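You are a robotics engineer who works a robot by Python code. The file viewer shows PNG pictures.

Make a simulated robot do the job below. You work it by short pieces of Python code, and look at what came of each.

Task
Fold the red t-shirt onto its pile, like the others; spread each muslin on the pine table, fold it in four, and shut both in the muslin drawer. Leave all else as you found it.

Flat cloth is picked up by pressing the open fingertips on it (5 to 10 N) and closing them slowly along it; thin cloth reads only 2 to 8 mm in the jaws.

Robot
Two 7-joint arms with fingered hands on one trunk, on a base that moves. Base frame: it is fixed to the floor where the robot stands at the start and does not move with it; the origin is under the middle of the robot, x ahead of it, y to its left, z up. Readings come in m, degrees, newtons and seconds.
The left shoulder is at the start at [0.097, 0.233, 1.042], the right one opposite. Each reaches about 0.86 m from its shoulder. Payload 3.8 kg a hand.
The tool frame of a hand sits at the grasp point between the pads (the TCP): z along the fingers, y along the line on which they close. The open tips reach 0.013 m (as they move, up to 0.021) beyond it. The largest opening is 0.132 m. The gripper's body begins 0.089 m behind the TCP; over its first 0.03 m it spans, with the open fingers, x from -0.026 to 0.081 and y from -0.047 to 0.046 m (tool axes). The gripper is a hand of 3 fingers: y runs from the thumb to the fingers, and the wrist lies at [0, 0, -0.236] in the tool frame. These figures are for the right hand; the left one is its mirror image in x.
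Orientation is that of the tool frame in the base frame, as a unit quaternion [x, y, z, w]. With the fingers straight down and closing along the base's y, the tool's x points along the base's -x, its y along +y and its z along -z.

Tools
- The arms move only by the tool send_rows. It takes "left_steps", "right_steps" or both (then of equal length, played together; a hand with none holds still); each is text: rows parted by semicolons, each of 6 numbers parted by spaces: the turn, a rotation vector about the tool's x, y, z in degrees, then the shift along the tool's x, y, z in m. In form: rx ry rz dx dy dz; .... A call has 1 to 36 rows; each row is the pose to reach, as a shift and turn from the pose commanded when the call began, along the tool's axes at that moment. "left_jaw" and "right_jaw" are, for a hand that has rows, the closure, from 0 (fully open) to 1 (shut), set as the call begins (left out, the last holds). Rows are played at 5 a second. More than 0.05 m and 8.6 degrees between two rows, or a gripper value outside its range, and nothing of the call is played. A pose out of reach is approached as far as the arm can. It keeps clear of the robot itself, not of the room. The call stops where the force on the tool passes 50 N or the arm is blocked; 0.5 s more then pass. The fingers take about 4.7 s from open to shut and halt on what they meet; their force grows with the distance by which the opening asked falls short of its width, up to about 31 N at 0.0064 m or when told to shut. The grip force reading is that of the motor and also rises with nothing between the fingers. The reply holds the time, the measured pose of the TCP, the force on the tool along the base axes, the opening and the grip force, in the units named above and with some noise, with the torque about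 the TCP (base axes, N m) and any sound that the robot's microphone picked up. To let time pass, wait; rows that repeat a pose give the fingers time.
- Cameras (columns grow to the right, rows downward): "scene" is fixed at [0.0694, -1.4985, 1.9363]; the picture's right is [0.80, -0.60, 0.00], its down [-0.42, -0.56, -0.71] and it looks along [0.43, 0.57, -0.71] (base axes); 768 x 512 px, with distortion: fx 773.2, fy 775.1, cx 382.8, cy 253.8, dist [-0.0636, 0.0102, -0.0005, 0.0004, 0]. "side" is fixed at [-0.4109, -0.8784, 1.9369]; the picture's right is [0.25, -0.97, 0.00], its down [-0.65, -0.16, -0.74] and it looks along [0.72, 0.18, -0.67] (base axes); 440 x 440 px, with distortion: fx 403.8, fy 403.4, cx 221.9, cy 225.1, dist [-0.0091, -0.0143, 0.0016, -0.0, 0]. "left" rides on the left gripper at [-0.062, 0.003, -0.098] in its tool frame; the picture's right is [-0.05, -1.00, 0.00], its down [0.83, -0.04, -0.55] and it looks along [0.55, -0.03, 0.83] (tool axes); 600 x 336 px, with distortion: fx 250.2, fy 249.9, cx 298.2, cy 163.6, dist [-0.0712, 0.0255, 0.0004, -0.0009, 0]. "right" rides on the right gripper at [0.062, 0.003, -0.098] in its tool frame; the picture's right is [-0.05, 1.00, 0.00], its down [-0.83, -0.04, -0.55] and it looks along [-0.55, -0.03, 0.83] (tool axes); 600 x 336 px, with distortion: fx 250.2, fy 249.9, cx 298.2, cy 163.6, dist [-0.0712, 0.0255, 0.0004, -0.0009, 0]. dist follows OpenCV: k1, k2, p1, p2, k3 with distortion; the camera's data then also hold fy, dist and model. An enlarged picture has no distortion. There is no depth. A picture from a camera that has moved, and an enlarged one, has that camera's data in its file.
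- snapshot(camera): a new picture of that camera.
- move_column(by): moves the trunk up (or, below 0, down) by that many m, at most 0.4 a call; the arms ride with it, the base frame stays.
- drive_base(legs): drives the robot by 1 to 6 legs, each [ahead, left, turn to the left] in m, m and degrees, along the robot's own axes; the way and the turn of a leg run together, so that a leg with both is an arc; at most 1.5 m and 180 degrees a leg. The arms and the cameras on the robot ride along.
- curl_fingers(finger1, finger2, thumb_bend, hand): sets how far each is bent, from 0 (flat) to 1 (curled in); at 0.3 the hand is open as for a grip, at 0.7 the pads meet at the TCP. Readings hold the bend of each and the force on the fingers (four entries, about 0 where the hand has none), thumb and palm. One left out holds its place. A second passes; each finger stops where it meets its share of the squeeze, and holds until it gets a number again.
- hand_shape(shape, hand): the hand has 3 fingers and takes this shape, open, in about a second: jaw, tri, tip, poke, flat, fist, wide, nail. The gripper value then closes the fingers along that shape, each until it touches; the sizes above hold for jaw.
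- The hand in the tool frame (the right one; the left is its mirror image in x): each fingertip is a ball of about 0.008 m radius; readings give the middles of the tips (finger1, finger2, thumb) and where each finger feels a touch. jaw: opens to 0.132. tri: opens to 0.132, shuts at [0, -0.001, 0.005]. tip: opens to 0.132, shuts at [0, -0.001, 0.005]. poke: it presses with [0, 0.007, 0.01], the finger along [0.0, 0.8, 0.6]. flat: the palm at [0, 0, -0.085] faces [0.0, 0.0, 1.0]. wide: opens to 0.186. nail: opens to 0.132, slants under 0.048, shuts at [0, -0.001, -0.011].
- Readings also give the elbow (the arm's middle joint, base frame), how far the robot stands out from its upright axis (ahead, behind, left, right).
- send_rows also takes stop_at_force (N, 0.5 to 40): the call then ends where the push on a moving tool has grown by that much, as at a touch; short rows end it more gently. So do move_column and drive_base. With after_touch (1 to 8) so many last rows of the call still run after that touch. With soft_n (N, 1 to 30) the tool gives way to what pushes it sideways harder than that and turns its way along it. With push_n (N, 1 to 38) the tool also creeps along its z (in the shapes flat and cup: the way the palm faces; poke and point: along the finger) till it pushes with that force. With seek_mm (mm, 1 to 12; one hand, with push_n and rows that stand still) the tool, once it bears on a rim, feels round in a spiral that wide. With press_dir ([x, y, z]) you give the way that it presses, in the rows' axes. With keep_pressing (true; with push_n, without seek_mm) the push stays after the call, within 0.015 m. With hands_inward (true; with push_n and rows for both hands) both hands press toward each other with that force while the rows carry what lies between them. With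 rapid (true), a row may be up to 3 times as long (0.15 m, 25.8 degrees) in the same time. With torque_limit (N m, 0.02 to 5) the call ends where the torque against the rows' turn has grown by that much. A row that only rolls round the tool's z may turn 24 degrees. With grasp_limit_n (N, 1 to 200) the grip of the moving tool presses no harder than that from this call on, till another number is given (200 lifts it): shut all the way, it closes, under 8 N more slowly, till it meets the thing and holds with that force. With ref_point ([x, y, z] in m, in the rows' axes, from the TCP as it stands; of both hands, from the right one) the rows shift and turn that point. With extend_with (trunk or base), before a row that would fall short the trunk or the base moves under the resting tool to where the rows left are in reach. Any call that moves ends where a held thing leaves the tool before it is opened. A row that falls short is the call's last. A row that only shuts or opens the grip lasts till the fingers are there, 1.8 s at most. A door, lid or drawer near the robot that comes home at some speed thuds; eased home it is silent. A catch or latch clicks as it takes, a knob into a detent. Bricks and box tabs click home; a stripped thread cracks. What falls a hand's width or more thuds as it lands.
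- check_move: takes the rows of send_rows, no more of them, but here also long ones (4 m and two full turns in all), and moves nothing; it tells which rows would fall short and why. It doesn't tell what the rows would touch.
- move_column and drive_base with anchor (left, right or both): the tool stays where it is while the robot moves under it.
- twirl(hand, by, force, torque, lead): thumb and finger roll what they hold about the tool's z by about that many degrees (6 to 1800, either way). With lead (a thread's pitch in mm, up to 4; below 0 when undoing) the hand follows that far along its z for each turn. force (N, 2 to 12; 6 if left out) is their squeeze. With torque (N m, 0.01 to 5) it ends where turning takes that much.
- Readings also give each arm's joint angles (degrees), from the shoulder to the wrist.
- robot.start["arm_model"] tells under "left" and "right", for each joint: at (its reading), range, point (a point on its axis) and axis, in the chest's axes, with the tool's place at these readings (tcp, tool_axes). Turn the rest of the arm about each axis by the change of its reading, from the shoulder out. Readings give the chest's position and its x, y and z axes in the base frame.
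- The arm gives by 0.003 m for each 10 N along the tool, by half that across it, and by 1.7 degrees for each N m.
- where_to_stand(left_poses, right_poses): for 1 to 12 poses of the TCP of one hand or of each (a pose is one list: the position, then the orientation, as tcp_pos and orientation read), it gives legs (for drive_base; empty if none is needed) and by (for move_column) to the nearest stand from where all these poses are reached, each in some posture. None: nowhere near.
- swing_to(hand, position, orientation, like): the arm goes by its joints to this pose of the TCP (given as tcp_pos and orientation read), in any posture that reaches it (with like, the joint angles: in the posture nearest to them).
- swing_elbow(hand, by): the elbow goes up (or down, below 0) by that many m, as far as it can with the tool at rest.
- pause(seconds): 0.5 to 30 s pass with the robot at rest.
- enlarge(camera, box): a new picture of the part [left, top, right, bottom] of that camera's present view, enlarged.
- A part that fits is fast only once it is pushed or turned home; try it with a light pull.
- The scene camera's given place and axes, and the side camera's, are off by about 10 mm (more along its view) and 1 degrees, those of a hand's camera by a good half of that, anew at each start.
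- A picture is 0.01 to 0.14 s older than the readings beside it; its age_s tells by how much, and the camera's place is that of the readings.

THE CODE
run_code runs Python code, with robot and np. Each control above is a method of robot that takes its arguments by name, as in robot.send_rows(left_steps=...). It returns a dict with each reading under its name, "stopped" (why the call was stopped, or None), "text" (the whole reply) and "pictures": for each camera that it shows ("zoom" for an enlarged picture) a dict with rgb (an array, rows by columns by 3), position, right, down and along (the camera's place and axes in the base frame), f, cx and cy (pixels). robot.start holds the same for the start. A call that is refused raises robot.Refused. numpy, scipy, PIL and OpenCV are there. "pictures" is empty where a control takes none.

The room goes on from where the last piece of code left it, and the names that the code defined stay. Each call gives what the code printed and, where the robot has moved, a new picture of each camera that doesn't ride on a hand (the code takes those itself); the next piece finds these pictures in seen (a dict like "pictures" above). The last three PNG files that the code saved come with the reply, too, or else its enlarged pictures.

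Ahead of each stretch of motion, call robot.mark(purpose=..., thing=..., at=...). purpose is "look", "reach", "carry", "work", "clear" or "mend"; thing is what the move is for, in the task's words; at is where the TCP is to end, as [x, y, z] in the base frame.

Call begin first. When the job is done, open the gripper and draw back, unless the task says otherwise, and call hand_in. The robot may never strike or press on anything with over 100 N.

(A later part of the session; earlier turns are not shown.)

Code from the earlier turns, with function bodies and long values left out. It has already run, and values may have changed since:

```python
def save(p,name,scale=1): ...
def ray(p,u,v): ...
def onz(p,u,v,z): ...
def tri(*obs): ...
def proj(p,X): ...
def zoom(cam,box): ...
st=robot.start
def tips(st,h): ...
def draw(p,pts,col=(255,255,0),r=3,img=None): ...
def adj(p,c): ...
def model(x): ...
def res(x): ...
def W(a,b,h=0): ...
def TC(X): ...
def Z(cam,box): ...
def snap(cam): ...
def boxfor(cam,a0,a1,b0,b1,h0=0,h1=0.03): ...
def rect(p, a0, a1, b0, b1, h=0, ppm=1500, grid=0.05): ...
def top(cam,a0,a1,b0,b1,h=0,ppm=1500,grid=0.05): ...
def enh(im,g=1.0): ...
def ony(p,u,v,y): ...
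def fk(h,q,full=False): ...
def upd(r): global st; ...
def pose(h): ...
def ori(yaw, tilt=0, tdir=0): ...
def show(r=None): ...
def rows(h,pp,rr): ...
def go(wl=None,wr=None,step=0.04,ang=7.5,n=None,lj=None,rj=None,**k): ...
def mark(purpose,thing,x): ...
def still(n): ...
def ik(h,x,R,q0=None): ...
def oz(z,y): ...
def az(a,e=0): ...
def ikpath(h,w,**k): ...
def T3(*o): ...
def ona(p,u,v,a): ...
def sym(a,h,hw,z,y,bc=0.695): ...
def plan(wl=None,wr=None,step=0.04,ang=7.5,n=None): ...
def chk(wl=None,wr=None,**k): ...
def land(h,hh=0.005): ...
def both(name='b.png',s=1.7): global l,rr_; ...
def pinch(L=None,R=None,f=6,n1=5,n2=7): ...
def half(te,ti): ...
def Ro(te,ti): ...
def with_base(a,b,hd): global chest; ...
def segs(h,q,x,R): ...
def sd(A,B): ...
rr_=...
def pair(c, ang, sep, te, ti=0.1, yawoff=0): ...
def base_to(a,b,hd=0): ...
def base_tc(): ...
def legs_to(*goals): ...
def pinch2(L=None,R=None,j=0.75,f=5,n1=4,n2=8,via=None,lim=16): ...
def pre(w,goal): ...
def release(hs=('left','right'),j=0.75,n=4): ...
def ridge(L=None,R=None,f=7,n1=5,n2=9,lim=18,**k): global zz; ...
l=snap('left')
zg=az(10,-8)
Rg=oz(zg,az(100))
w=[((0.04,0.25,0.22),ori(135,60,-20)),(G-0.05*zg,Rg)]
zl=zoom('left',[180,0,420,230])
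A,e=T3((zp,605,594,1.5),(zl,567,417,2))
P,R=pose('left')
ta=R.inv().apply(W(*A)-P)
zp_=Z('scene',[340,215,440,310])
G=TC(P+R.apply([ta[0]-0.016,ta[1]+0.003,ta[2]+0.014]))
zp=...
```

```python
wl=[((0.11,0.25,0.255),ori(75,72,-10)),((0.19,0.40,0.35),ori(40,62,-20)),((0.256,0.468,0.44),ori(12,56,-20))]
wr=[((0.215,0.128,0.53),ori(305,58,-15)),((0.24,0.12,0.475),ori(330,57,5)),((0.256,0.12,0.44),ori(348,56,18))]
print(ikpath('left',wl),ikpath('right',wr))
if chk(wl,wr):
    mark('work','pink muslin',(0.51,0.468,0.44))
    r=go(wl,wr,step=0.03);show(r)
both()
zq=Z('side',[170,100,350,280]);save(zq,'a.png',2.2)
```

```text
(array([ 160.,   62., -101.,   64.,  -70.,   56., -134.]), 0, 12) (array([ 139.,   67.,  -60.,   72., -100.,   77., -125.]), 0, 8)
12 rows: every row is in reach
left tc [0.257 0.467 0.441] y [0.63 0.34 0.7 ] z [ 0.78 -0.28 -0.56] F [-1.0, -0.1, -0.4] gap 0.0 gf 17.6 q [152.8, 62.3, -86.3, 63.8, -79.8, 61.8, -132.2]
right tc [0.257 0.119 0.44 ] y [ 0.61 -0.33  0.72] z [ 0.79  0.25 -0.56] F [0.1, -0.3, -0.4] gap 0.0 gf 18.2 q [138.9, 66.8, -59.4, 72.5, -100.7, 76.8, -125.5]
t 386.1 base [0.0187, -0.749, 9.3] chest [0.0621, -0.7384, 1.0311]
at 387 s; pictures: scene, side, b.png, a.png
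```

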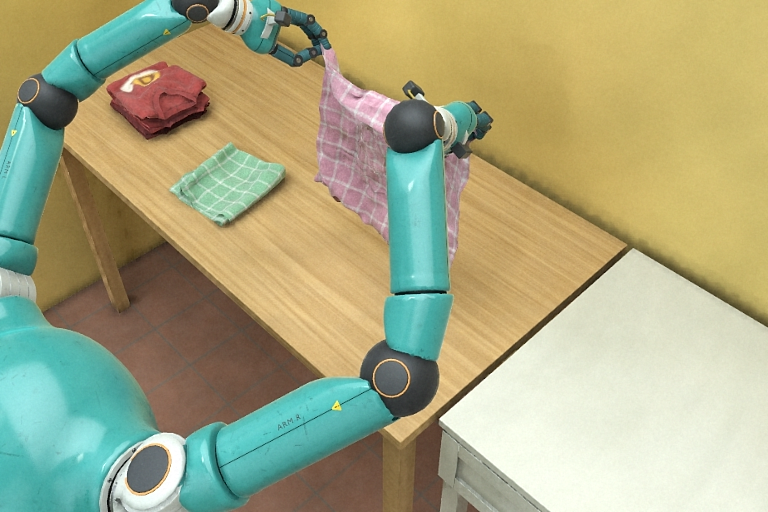

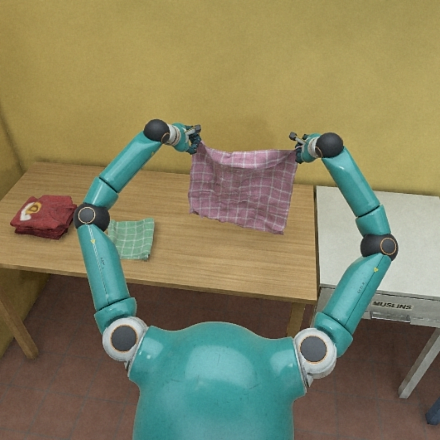

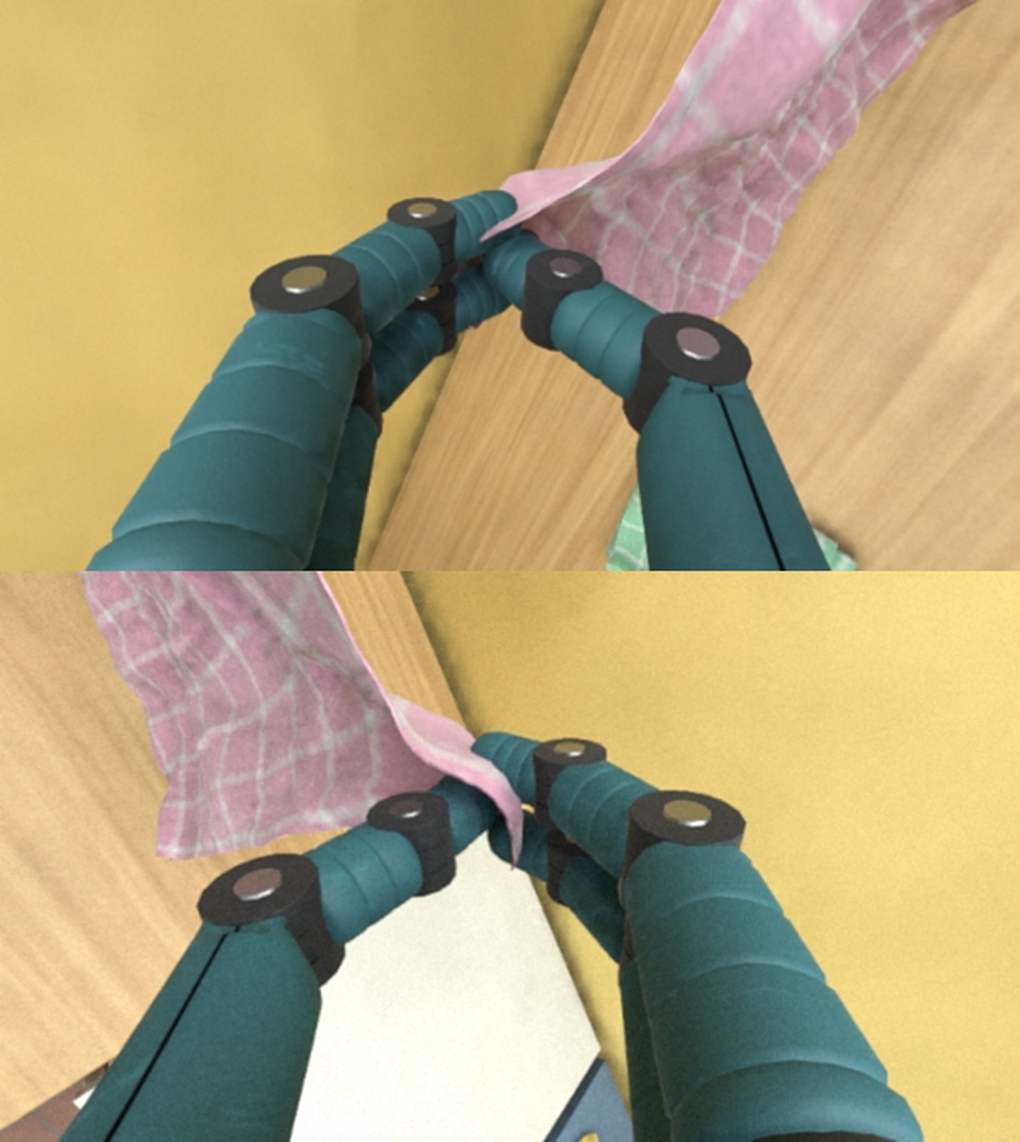

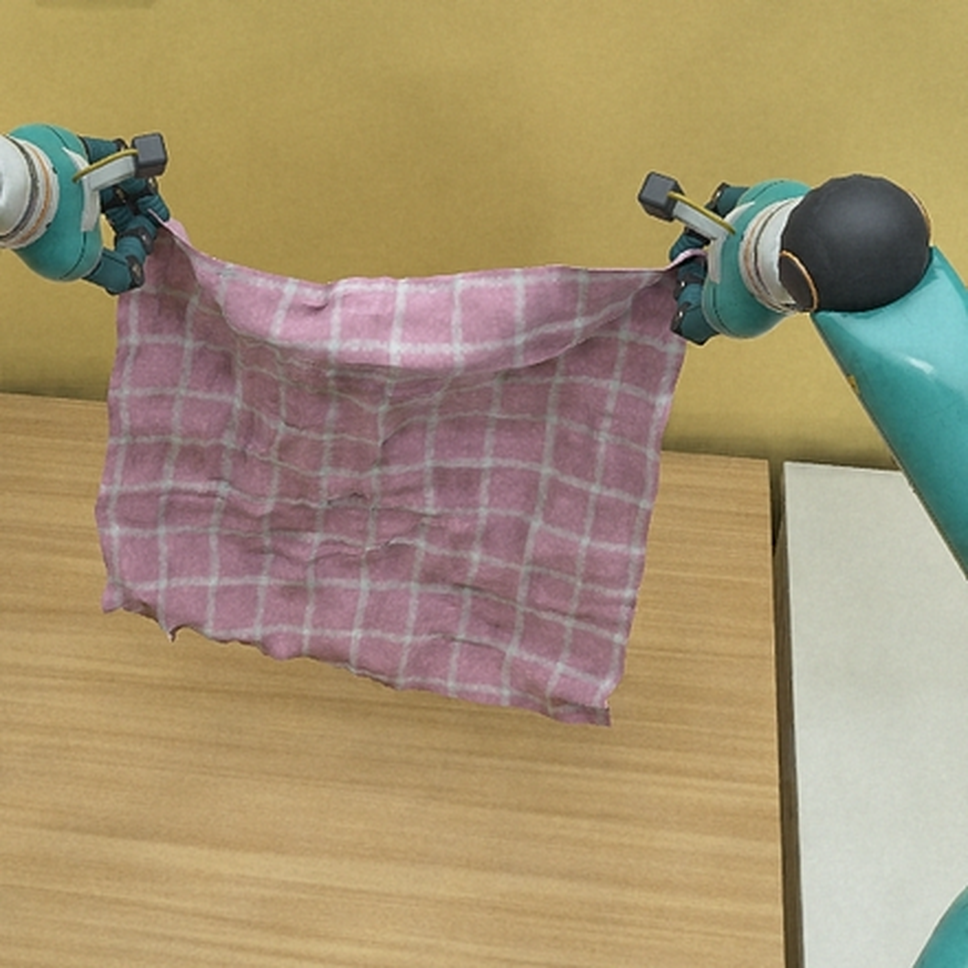

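```python
zp=Z('scene',[300,130,480,290])
print('BR',T3((zq,610,724,2.2),(seen['scene'] if False else zp,*proj(zp,[W(0.24,0.09,0.07)])[0],1)))
print([ona(zq,u/2.2,v/2.2,0.25).round(3) for u,v in[(610,724),(102,612),(350,672)]])
goal=(-0.205,0.275,3)
mark('work','pink muslin',(0.51,0.468,0.44))
r=upd(robot.drive_base(legs=legs_to(goal)));show(r);print(base_tc())
save(zp,'c.png',1.3)
zq=Z('side',[180,60,350,240]);save(zq,'a.png',2.2)
```

```text
BR (array([0.2856, 0.1241, 0.0197]), [0.0096, 0.0096])
[array([0.25 , 0.13 , 0.065]), array([0.25 , 0.501, 0.125]), array([0.25, 0.32, 0.09])]
left tc [0.519 0.467 0.44 ] y [0.63 0.34 0.7 ] z [ 0.78 -0.28 -0.56] F [-0.5, -0.2, -0.2] gap 0.0 gf 17.9 q [152.9, 62.2, -86.3, 63.7, -79.7, 62.1, -132.2]
right tc [0.52  0.119 0.44 ] y [ 0.61 -0.33  0.72] z [ 0.79  0.25 -0.56] F [-0.3, -0.3, 0.1] gap 0.0 gf 17.9 q [138.9, 66.8, -59.4, 72.5, -100.8, 76.8, -125.4]
t 390.9 base [0.2747, -0.7176, 9.3] chest [0.3241, -0.7108, 1.0309]
(array([-0.201,  0.282]), np.float64(3.0))
at 391 s; pictures: scene, side, c.png, a.png
```

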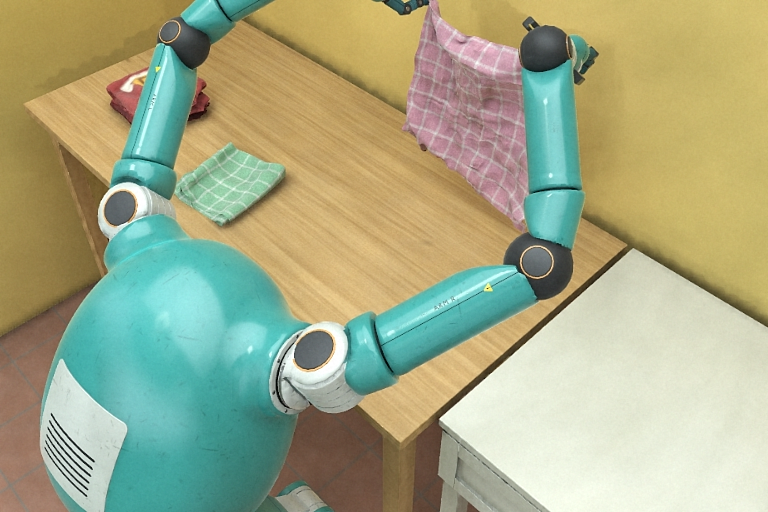

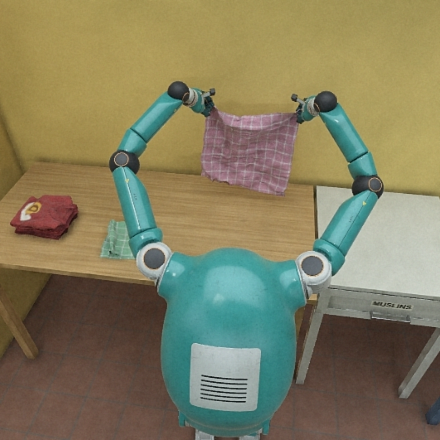

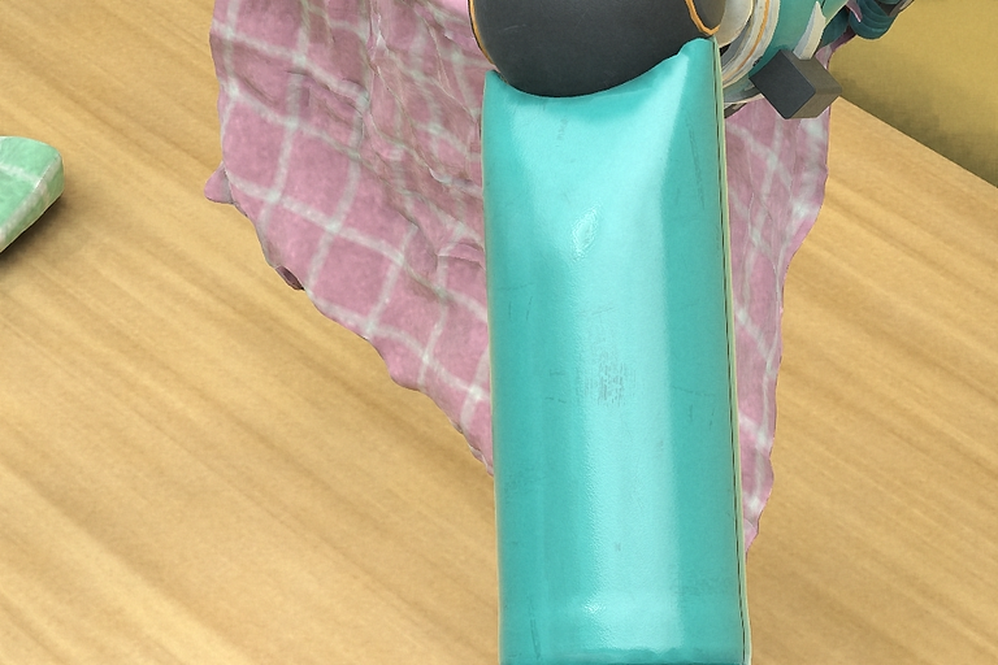

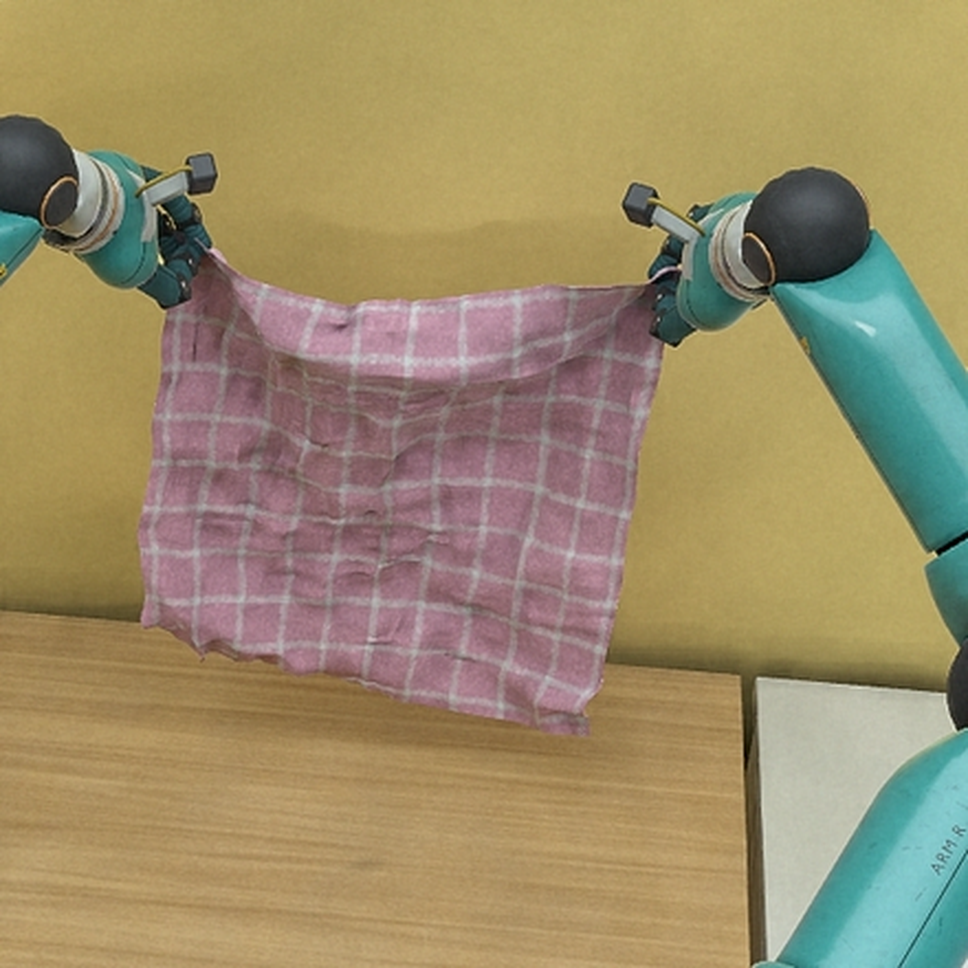

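```python
bl,br=0.482,0.122
wl=[((0.495,bl,0.368),ori(10,50,-20)),((0.38,bl,0.25),ori(8,36,-22)),((0.26,bl,0.13),ori(6,22,-25)),((0.185,bl,0.055),ori(4,10,-30)),((0.155,bl,0.026),ori(4,6,-30))]
wr=[((0.495,br,0.368),ori(352,50,18)),((0.38,br,0.25),ori(354,36,15)),((0.26,br,0.13),ori(356,20,10)),((0.185,br,0.055),ori(358,7,-20)),((0.155,br,0.026),ori(358,4,-60))]
print(ikpath('left',wl),ikpath('right',wr))
if chk(wl,wr):
    mark('work','pink muslin',(0.155,br,0.026))
    r=go(wl,wr,step=0.025);show(r)
both()
t1=top('scene',0.05,0.62,0.0,0.62,0.005,1150);t2=top('side',0.05,0.62,0.0,0.62,0.005,1150)
save(np.hstack([t1,t2]),'c.png')
```

```text
(array([ 167.,   73., -140.,  141.,  -81.,   48.,  -98.]), 3.1, 15) (array([ 85.,  63., -39., 141., -88., 112., -81.]), 3.3, 14)
15 rows: every row is in reach
left tc [0.155 0.481 0.026] y [0.99 0.07 0.09] z [ 0.09 -0.06 -0.99] F [-0.1, 0.4, 0.1] gap 0.0 gf 18.0 q [136.8, 83.8, -103.3, 143.0, -87.0, 67.5, -94.1]
right tc [0.155 0.122 0.027] y [ 1.   -0.03  0.04] z [ 0.04 -0.06 -1.  ] F [0.1, 0.0, 1.9] gap 0.0 gf 18.3 q [113.7, 76.7, -73.6, 143.0, -84.7, 87.9, -82.5]
t 399.9 base [0.2751, -0.7175, 9.3] chest [0.3238, -0.7107, 1.0312]
at 400 s; pictures: scene, side, b.png, c.png
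```

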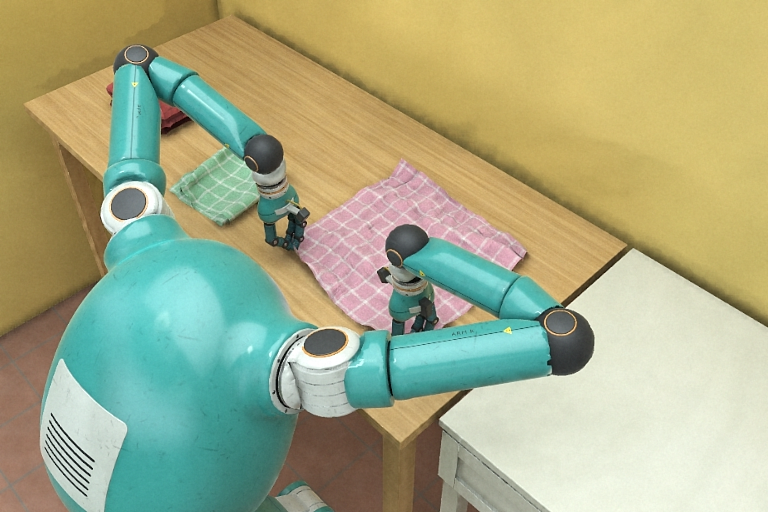

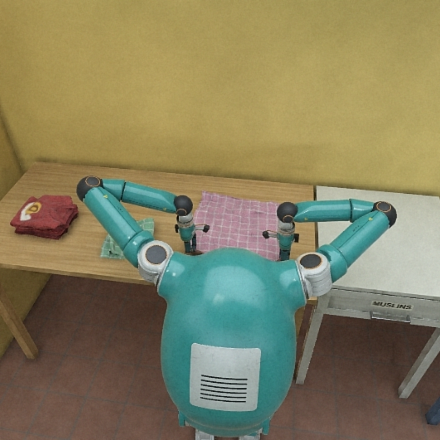

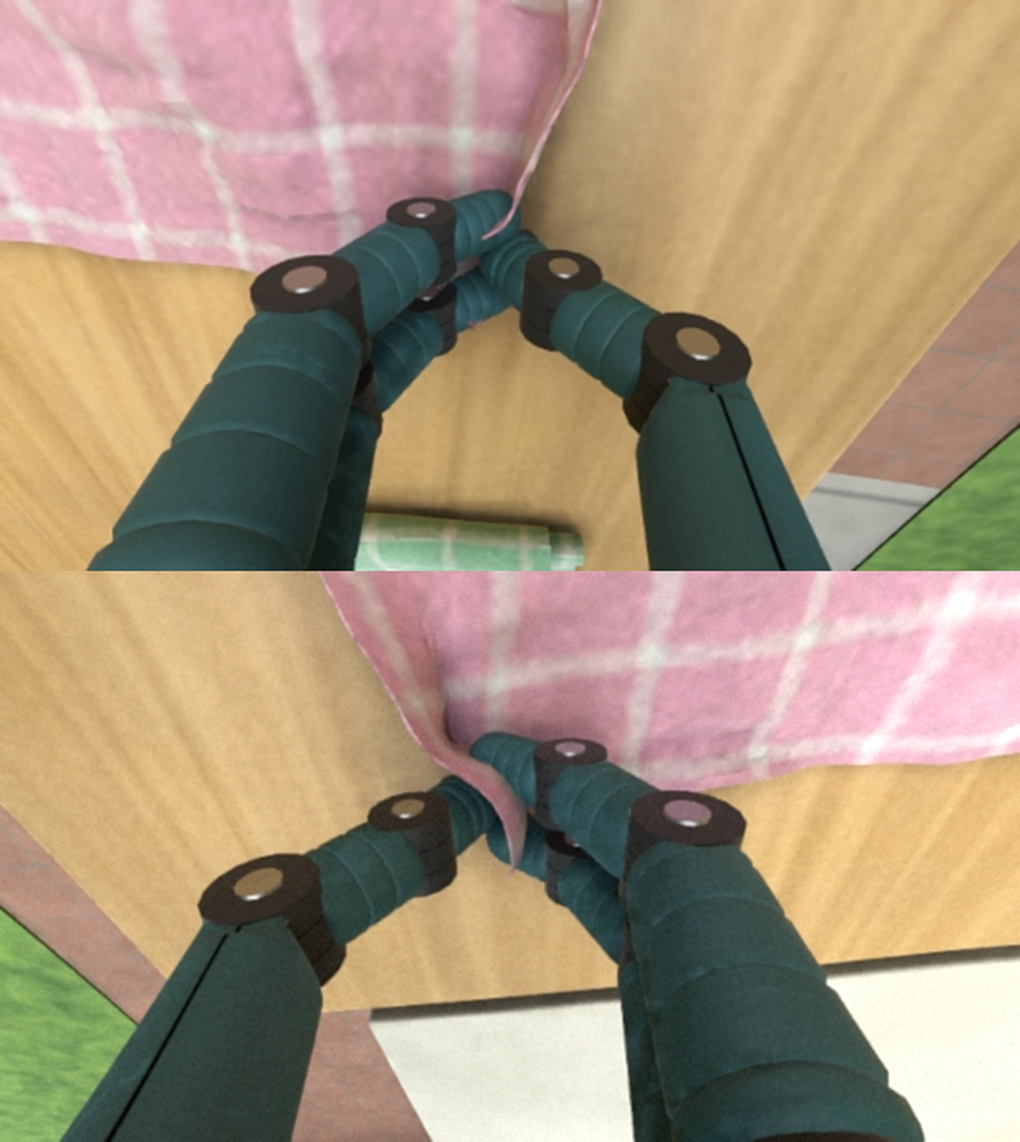

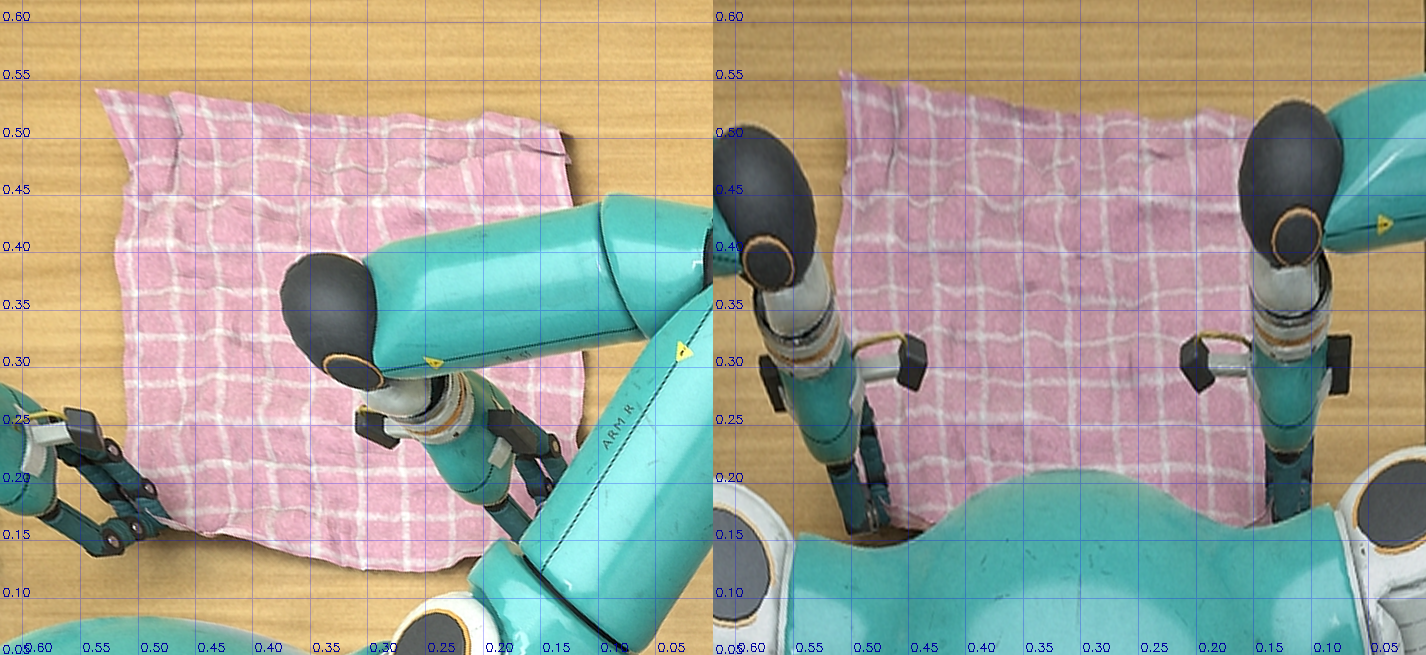

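```python
wl=[((0.150,0.486,0.055),ori(4,2,-30)),((0.20,0.49,0.10),ori(6)),((0.47,0.483,0.085),ori(12))]
wr=[((0.151,0.120,0.055),ori(358,2,-70)),((0.20,0.125,0.10),ori(358)),((0.465,0.155,0.085),ori(358))]
print(ikpath('left',wl),ikpath('right',wr))
if chk(wl,wr):
    mark('clear','pink muslin',(0.151,0.12,0.055))
    release(j=0.72)
    mark('reach','pink muslin',(0.465,0.155,0.085))
    r=go(wl,wr,step=0.03);show(r)
both()
t1=top('scene',0.05,0.62,0.0,0.62,0.005,1150);t2=top('side',0.05,0.62,0.0,0.62,0.005,1150)
save(np.hstack([t1,t2]),'c.png')
save(np.hstack([rect(l,0.42,0.58,0.42,0.58,0.008,3500,0.02),rect(rr_,0.42,0.58,0.08,0.24,0.008,3500,0.02)]),'a.png')
```

```text
(array([ 131.,   43.,  -97.,   46.,  -68.,   88., -142.]), 0, 10) (array([ 113.,   44.,  -53.,   58., -102.,  106., -138.]), 0.3, 10)
10 rows: every row is in reach
left tc [0.47  0.483 0.086] y [ 0.98  0.21 -0.  ] z [-0. -0. -1.] F [0.1, 0.6, 0.4] gap 0.0372 gf 0.1 q [131.2, 43.0, -97.7, 45.8, -67.4, 88.5, -142.4]
right tc [0.466 0.155 0.085] y [ 1.   -0.04 -0.  ] z [-0. -0. -1.] F [0.6, 0.1, 0.4] gap 0.0372 gf 0.1 q [121.4, 47.6, -73.7, 57.6, -85.8, 97.0, -137.2]
t 404.5 base [0.2752, -0.7176, 9.3] chest [0.3239, -0.7107, 1.0311]
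at 404 s; pictures: scene, side, b.png, c.png, a.png
```

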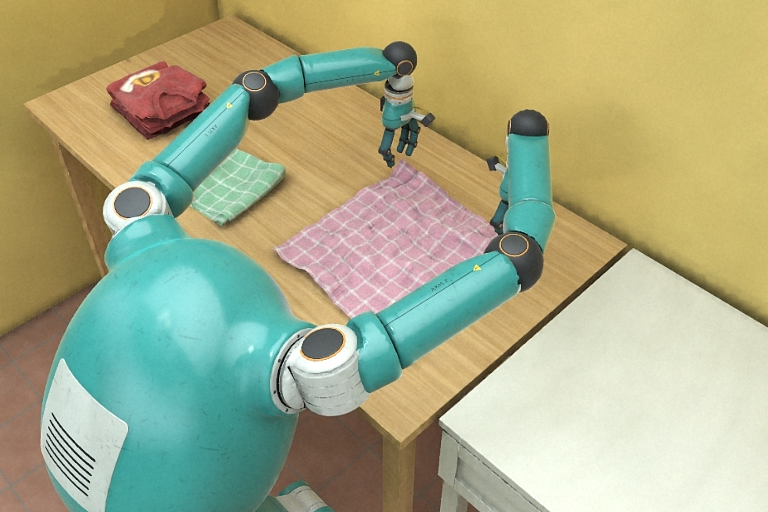

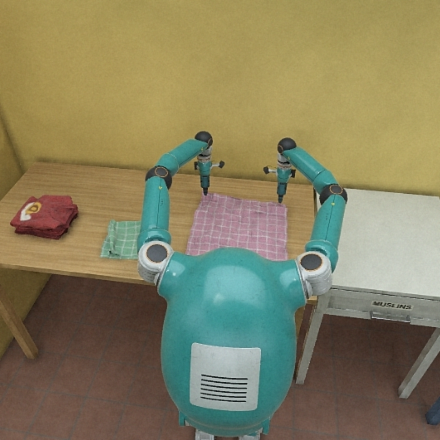

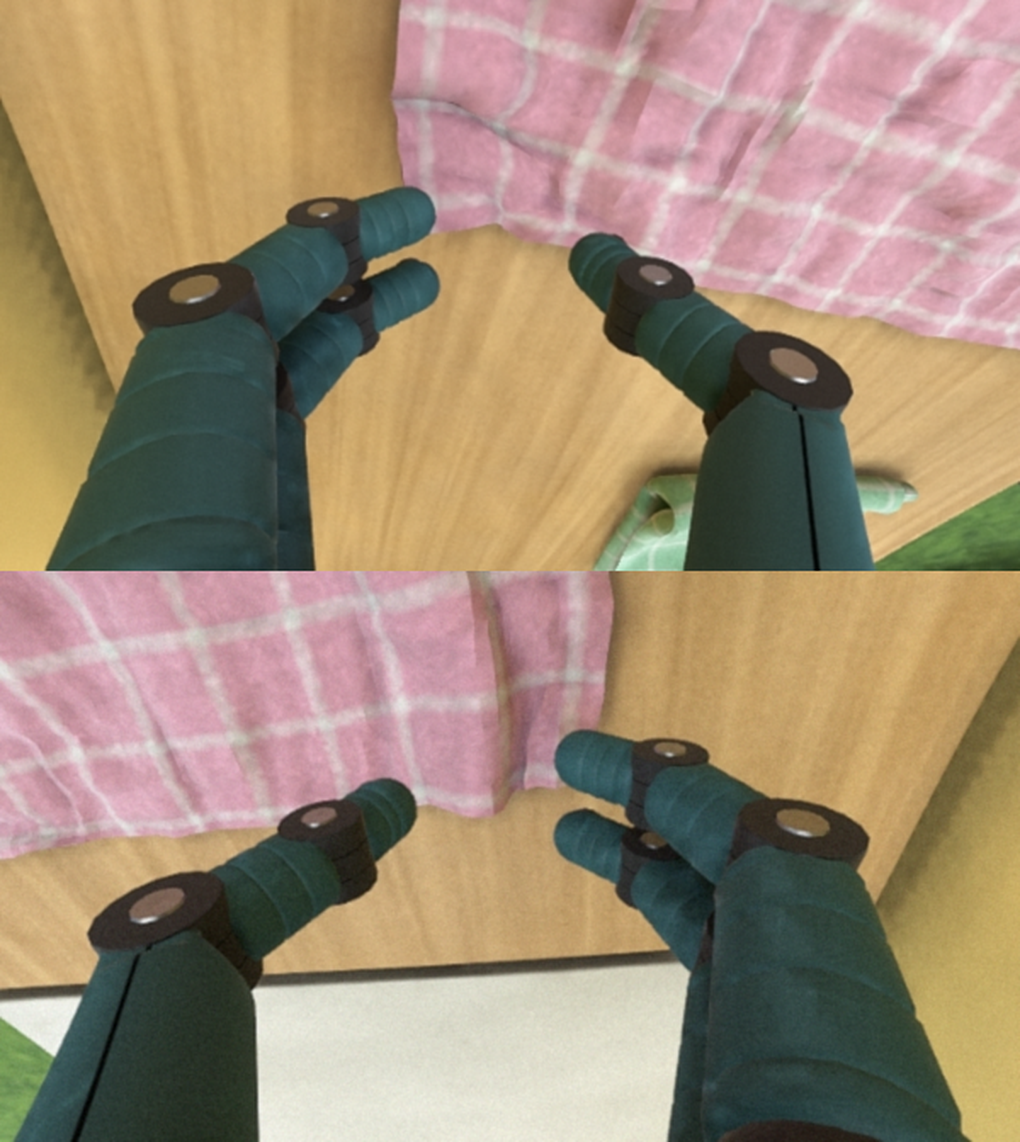

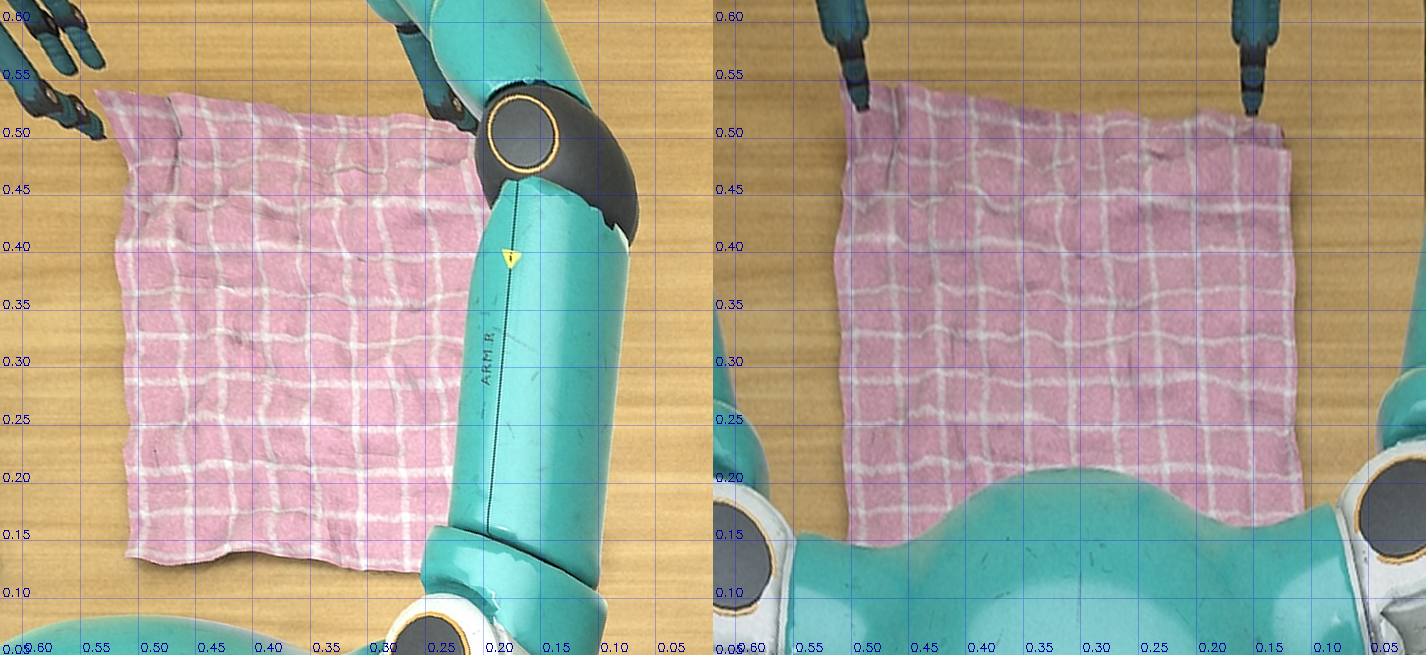

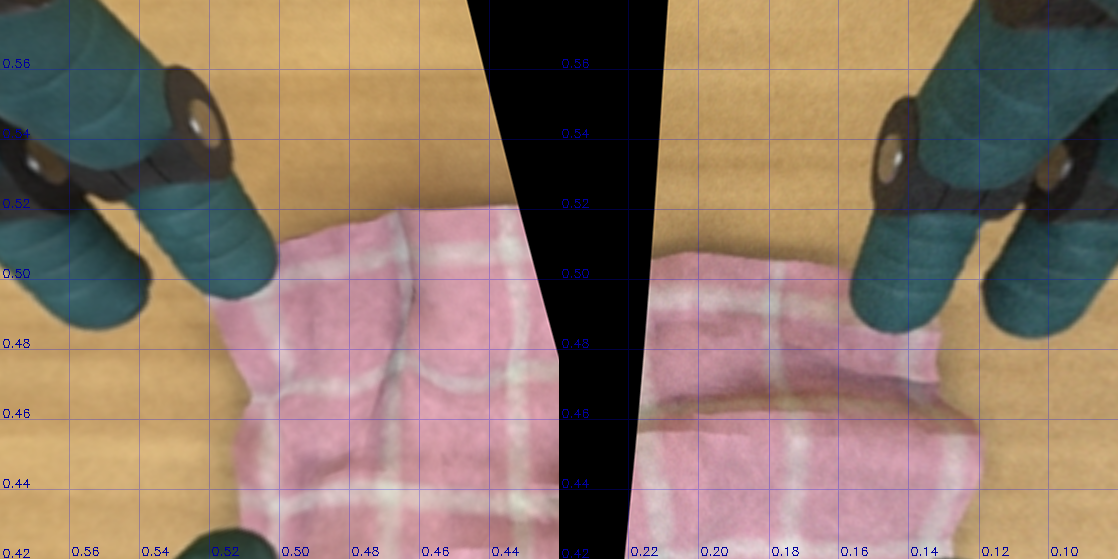

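```python
wl=[((0.500,0.480,0.068),ori(8)),((0.502,0.479,0.027),ori(6))];wr=[((0.468,0.155,0.05),ori(358)),((0.468,0.155,0.021),ori(358))]
print(ikpath('left',wl))
if chk(wl,wr):
    mark('reach','pink muslin',(0.468,0.155,0.016))
    r=go(wl,wr,step=0.015)
    r=upd(robot.send_rows(right_steps=still(5),push_n=7));print(TC(pose('right')[0]).round(3),st['right_wrist_force'])
    zz=[zoom(h,[200,80,400,210])['rgb'] for h in('left','right')]
    r=upd(robot.send_rows(left_steps=still(8),right_steps=still(8),left_jaw=1,right_jaw=1,grasp_limit_n=18));show(r);print(st['left_fingertips'],st['right_fingertips'])
    save(np.hstack([np.vstack(zz),np.vstack([zoom(h,[200,80,400,210])['rgb'] for h in('left','right')])]),'a.png',1.2)
t1=top('scene',0.05,0.62,0.0,0.62,0.005,1150);t2=top('side',0.05,0.62,0.0,0.62,0.005,1150)
save(np.hstack([t1,t2]),'c.png')
```

```text
(array([ 124.,   28.,  -97.,   19.,  -68.,   88., -161.]), 0.1, 2)
2 rows: every row is in reach
[0.468 0.155 0.015] [-0.7, -0.9, 7.6]
left tc [0.502 0.48  0.028] y [0.99 0.11 0.  ] z [ 0.  0. -1.] F [-0.3, 0.4, 0.2] gap 0.0 gf 17.7 q [124.1, 28.2, -97.0, 18.1, -68.6, 88.4, -161.2]
right tc [0.468 0.155 0.016] y [ 1.   -0.04  0.01] z [ 0.01  0.01 -1.  ] F [0.1, 0.2, 8.6] gap 0.0 gf 18.2 q [115.0, 46.9, -74.5, 59.5, -88.2, 89.9, -136.6]
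t 411.2 base [0.2751, -0.7176, 9.3] chest [0.3231, -0.7108, 1.0315]
[[-0.0117, 0.0009, 0.0046], [0.0128, 0.0038, 0.0062], [0.0003, -0.0037, 0.0044]] [[0.0122, 0.004, 0.006], [-0.013, 0.0048, 0.0056], [0.0003, -0.0085, 0.0043]]
at 411 s; pictures: scene, side, a.png, c.png
```

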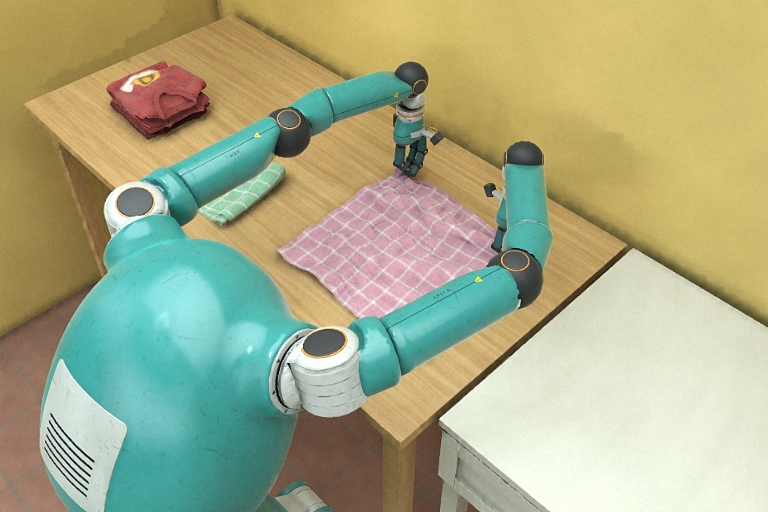

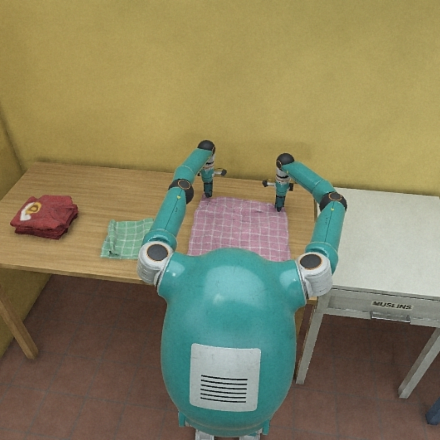

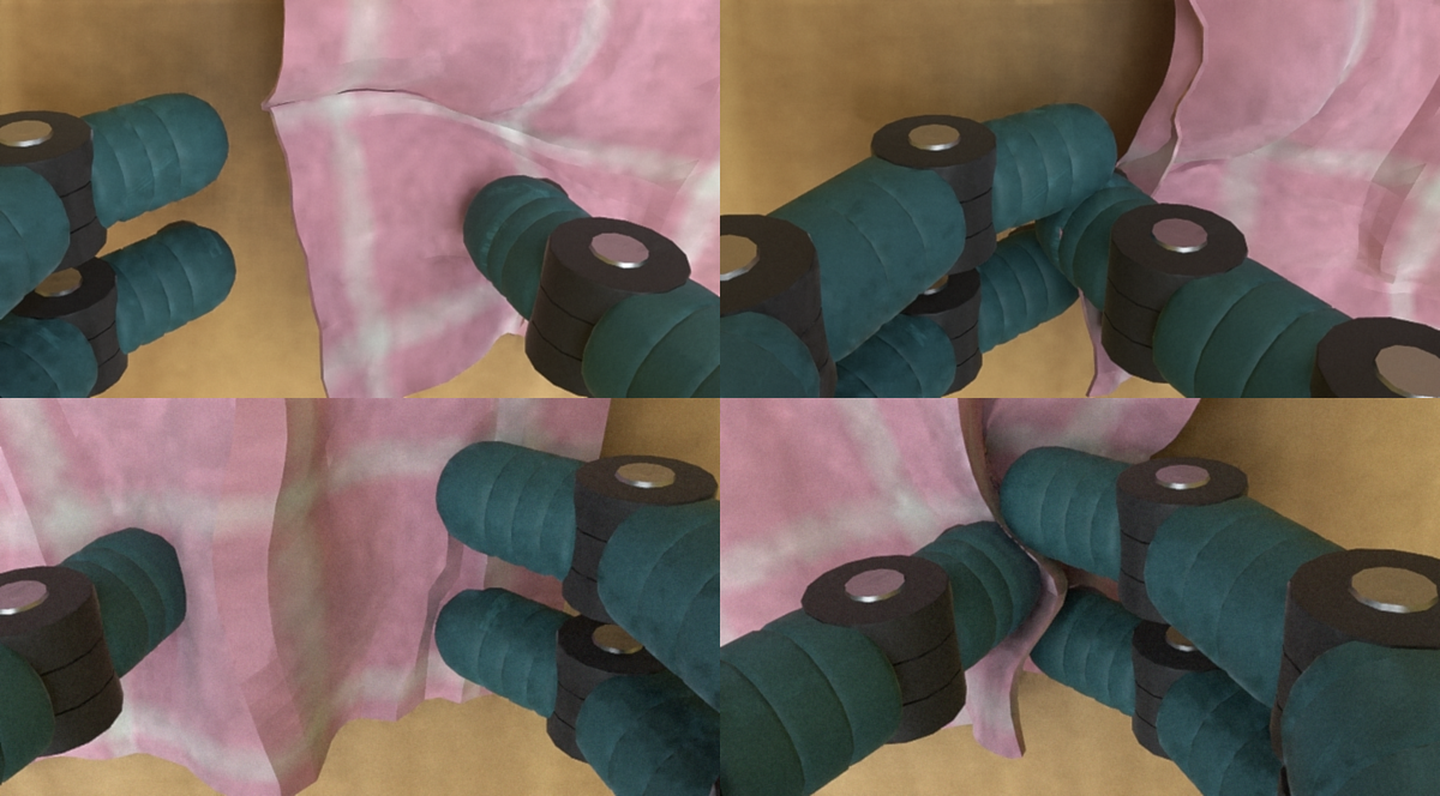

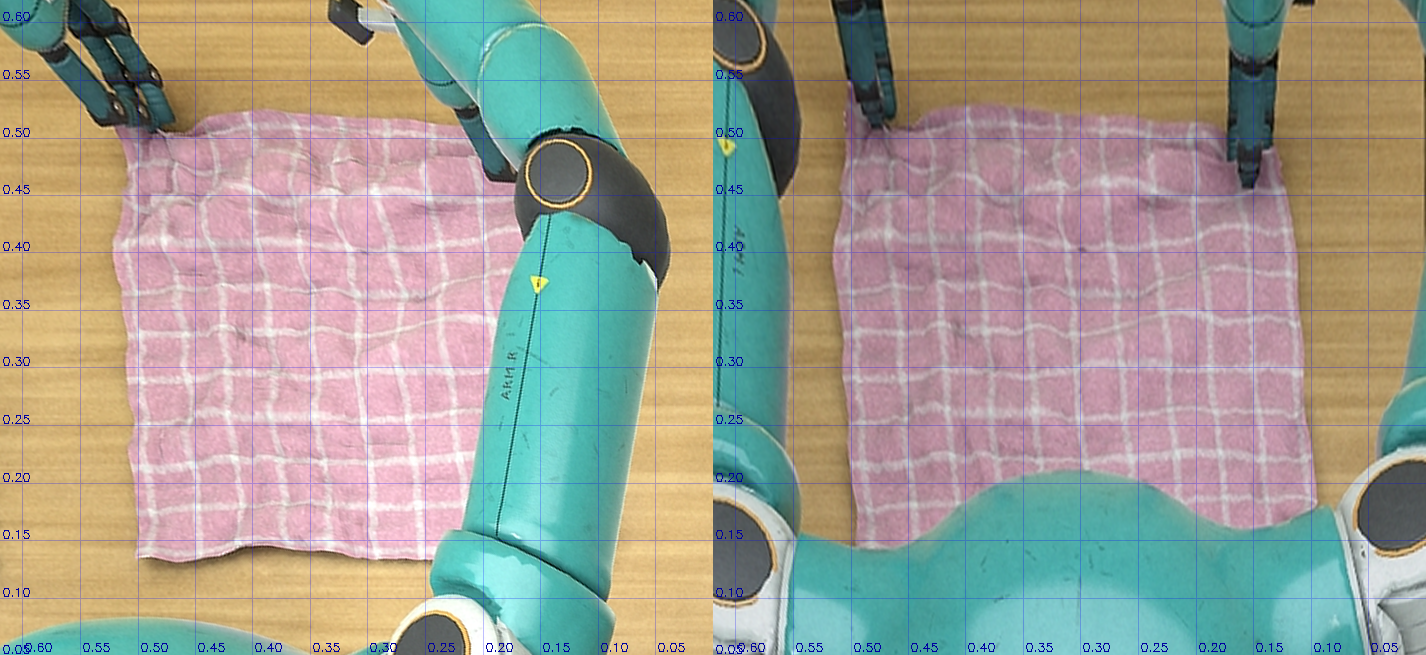

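```python
mark('work','pink muslin',(0.2,0.14,0.03))
r=go([((0.482,0.480,0.068),ori(6))],[((0.457,0.154,0.052),ori(358))],step=0.012);show(r)
both()
zp=Z('scene',[370,130,450,200]);save(zp,'c.png',1.3)
```

```text
left tc [0.482 0.481 0.068] y [0.99 0.1  0.  ] z [ 0.  0. -1.] F [-0.2, 0.2, 0.1] gap 0.0 gf 18.2 q [128.8, 39.4, -96.7, 39.7, -68.9, 88.1, -151.1]
right tc [0.457 0.153 0.047] y [ 1.   -0.04 -0.  ] z [-0. -0. -1.] F [-0.1, 0.0, 0.0] gap 0.0 gf 17.6 q [117.4, 49.2, -73.7, 63.0, -86.9, 93.5, -134.5]
t 412.4 base [0.2751, -0.7176, 9.3] chest [0.3236, -0.7109, 1.0314]
at 413 s; pictures: scene, side, b.png, c.png
```

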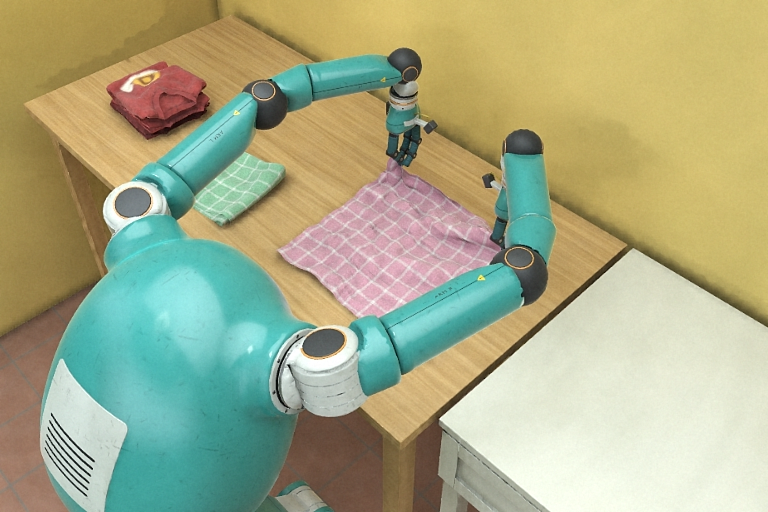

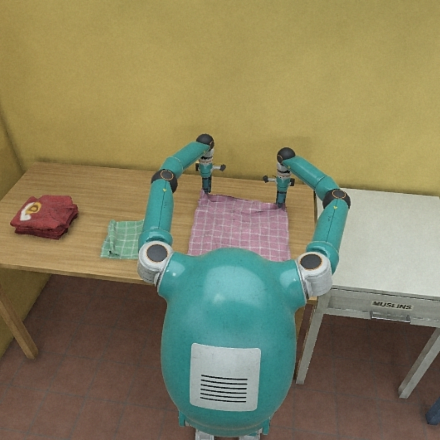

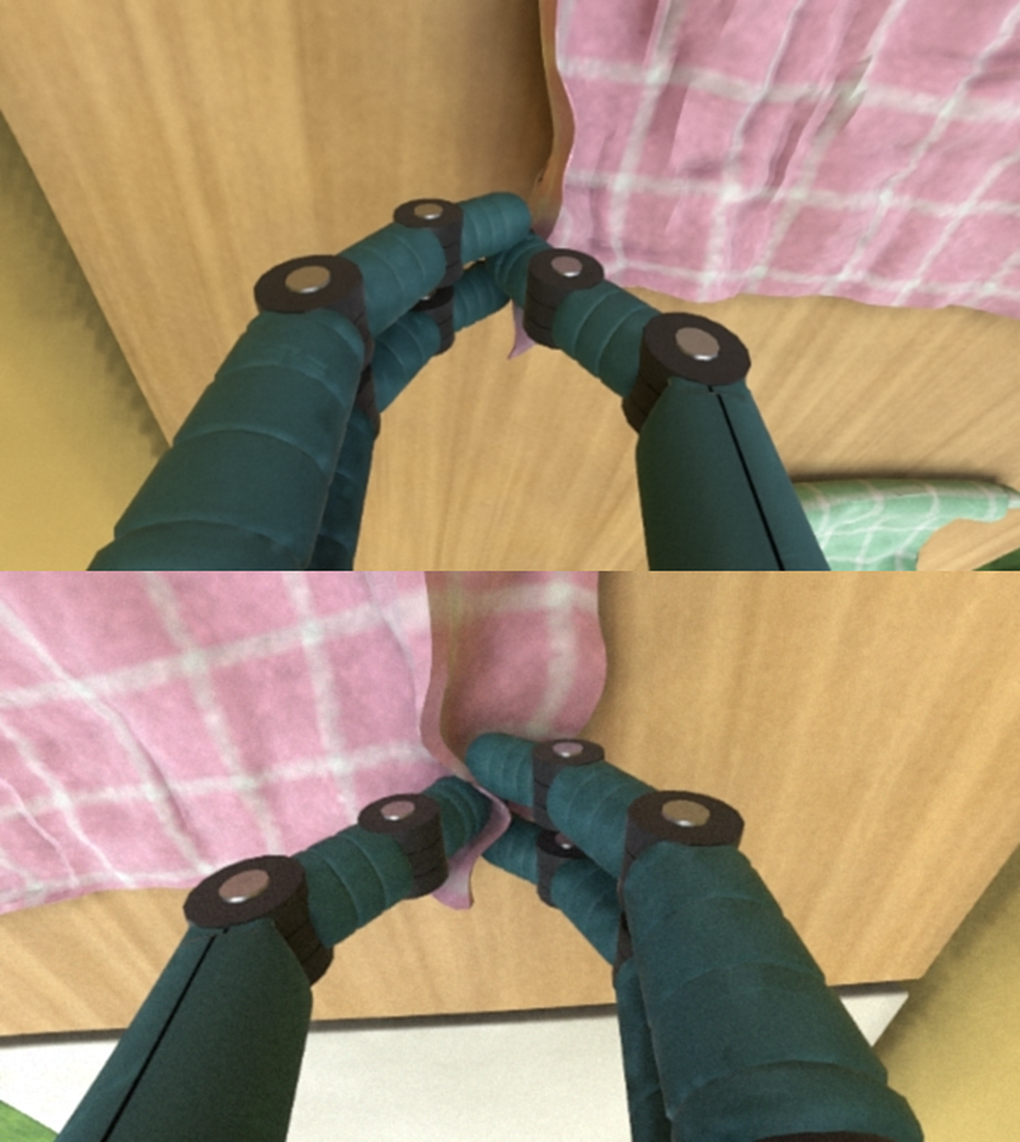

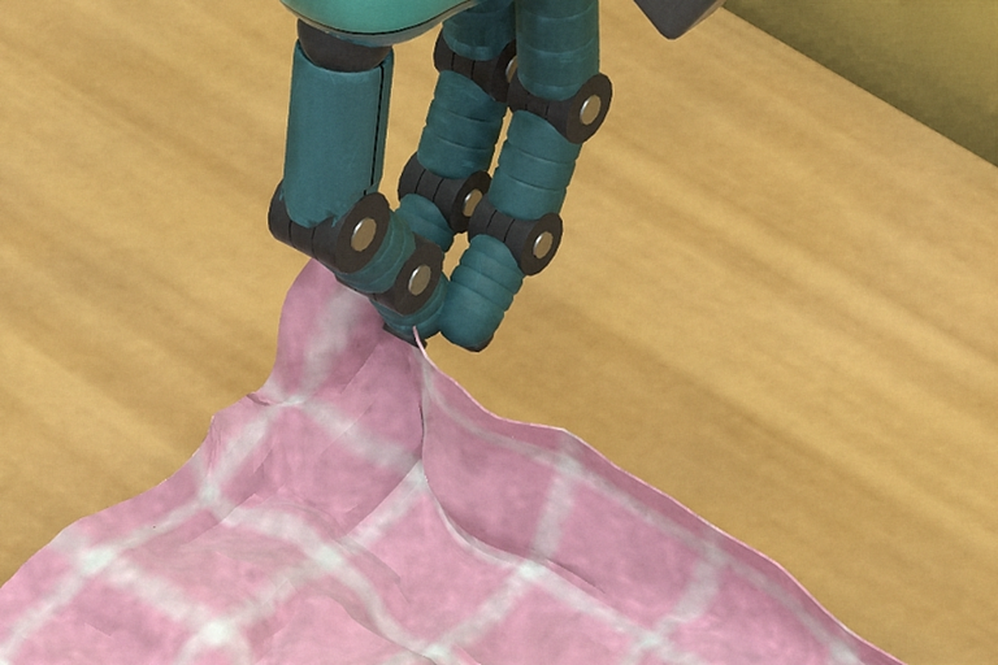

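```python
wl=[((0.41,0.477,0.125),ori(5,4,0)),((0.30,0.473,0.14),ori(4,8,0)),((0.21,0.469,0.09),ori(4,8,-10))]
wr=[((0.405,0.148,0.098),ori(358,5,0)),((0.32,0.141,0.11),ori(358,12,0)),((0.248,0.134,0.072),ori(358,17,0))]
el=[((0.162,0.467,0.028),ori(4,5,-20))];er=[((0.208,0.131,0.028),ori(358,16,-10))]
if chk(wl+el,wr+er):
    r=go(wl,wr,step=0.02);show(r)
both()
t1=top('scene',0.05,0.42,0.0,0.62,0.005,1150);t2=top('side',0.05,0.42,0.0,0.62,0.005,1150)
save(np.hstack([t1,t2]),'c.png')
save(np.hstack([rect(l,0.08,0.38,0.38,0.56,0.008,2500,0.02),rect(rr_,0.08,0.38,0.04,0.22,0.008,2500,0.02)]),'a.png')
```

```text
10 rows: every row is in reach
left tc [0.21  0.469 0.09 ] y [0.99 0.07 0.13] z [ 0.13 -0.03 -0.99] F [-0.2, 0.1, 0.1] gap 0.0 gf 18.8 q [144.0, 79.5, -99.7, 131.3, -77.1, 73.8, -100.9]
right tc [0.248 0.133 0.072] y [ 0.96 -0.03  0.29] z [ 0.29 -0.   -0.96] F [0.0, 0.1, -0.2] gap 0.0 gf 18.1 q [115.2, 77.5, -68.9, 135.9, -94.2, 88.5, -89.2]
t 416.7 base [0.2751, -0.7176, 9.3] chest [0.3237, -0.711, 1.0316]
at 417 s; pictures: scene, side, b.png, c.png, a.png
```

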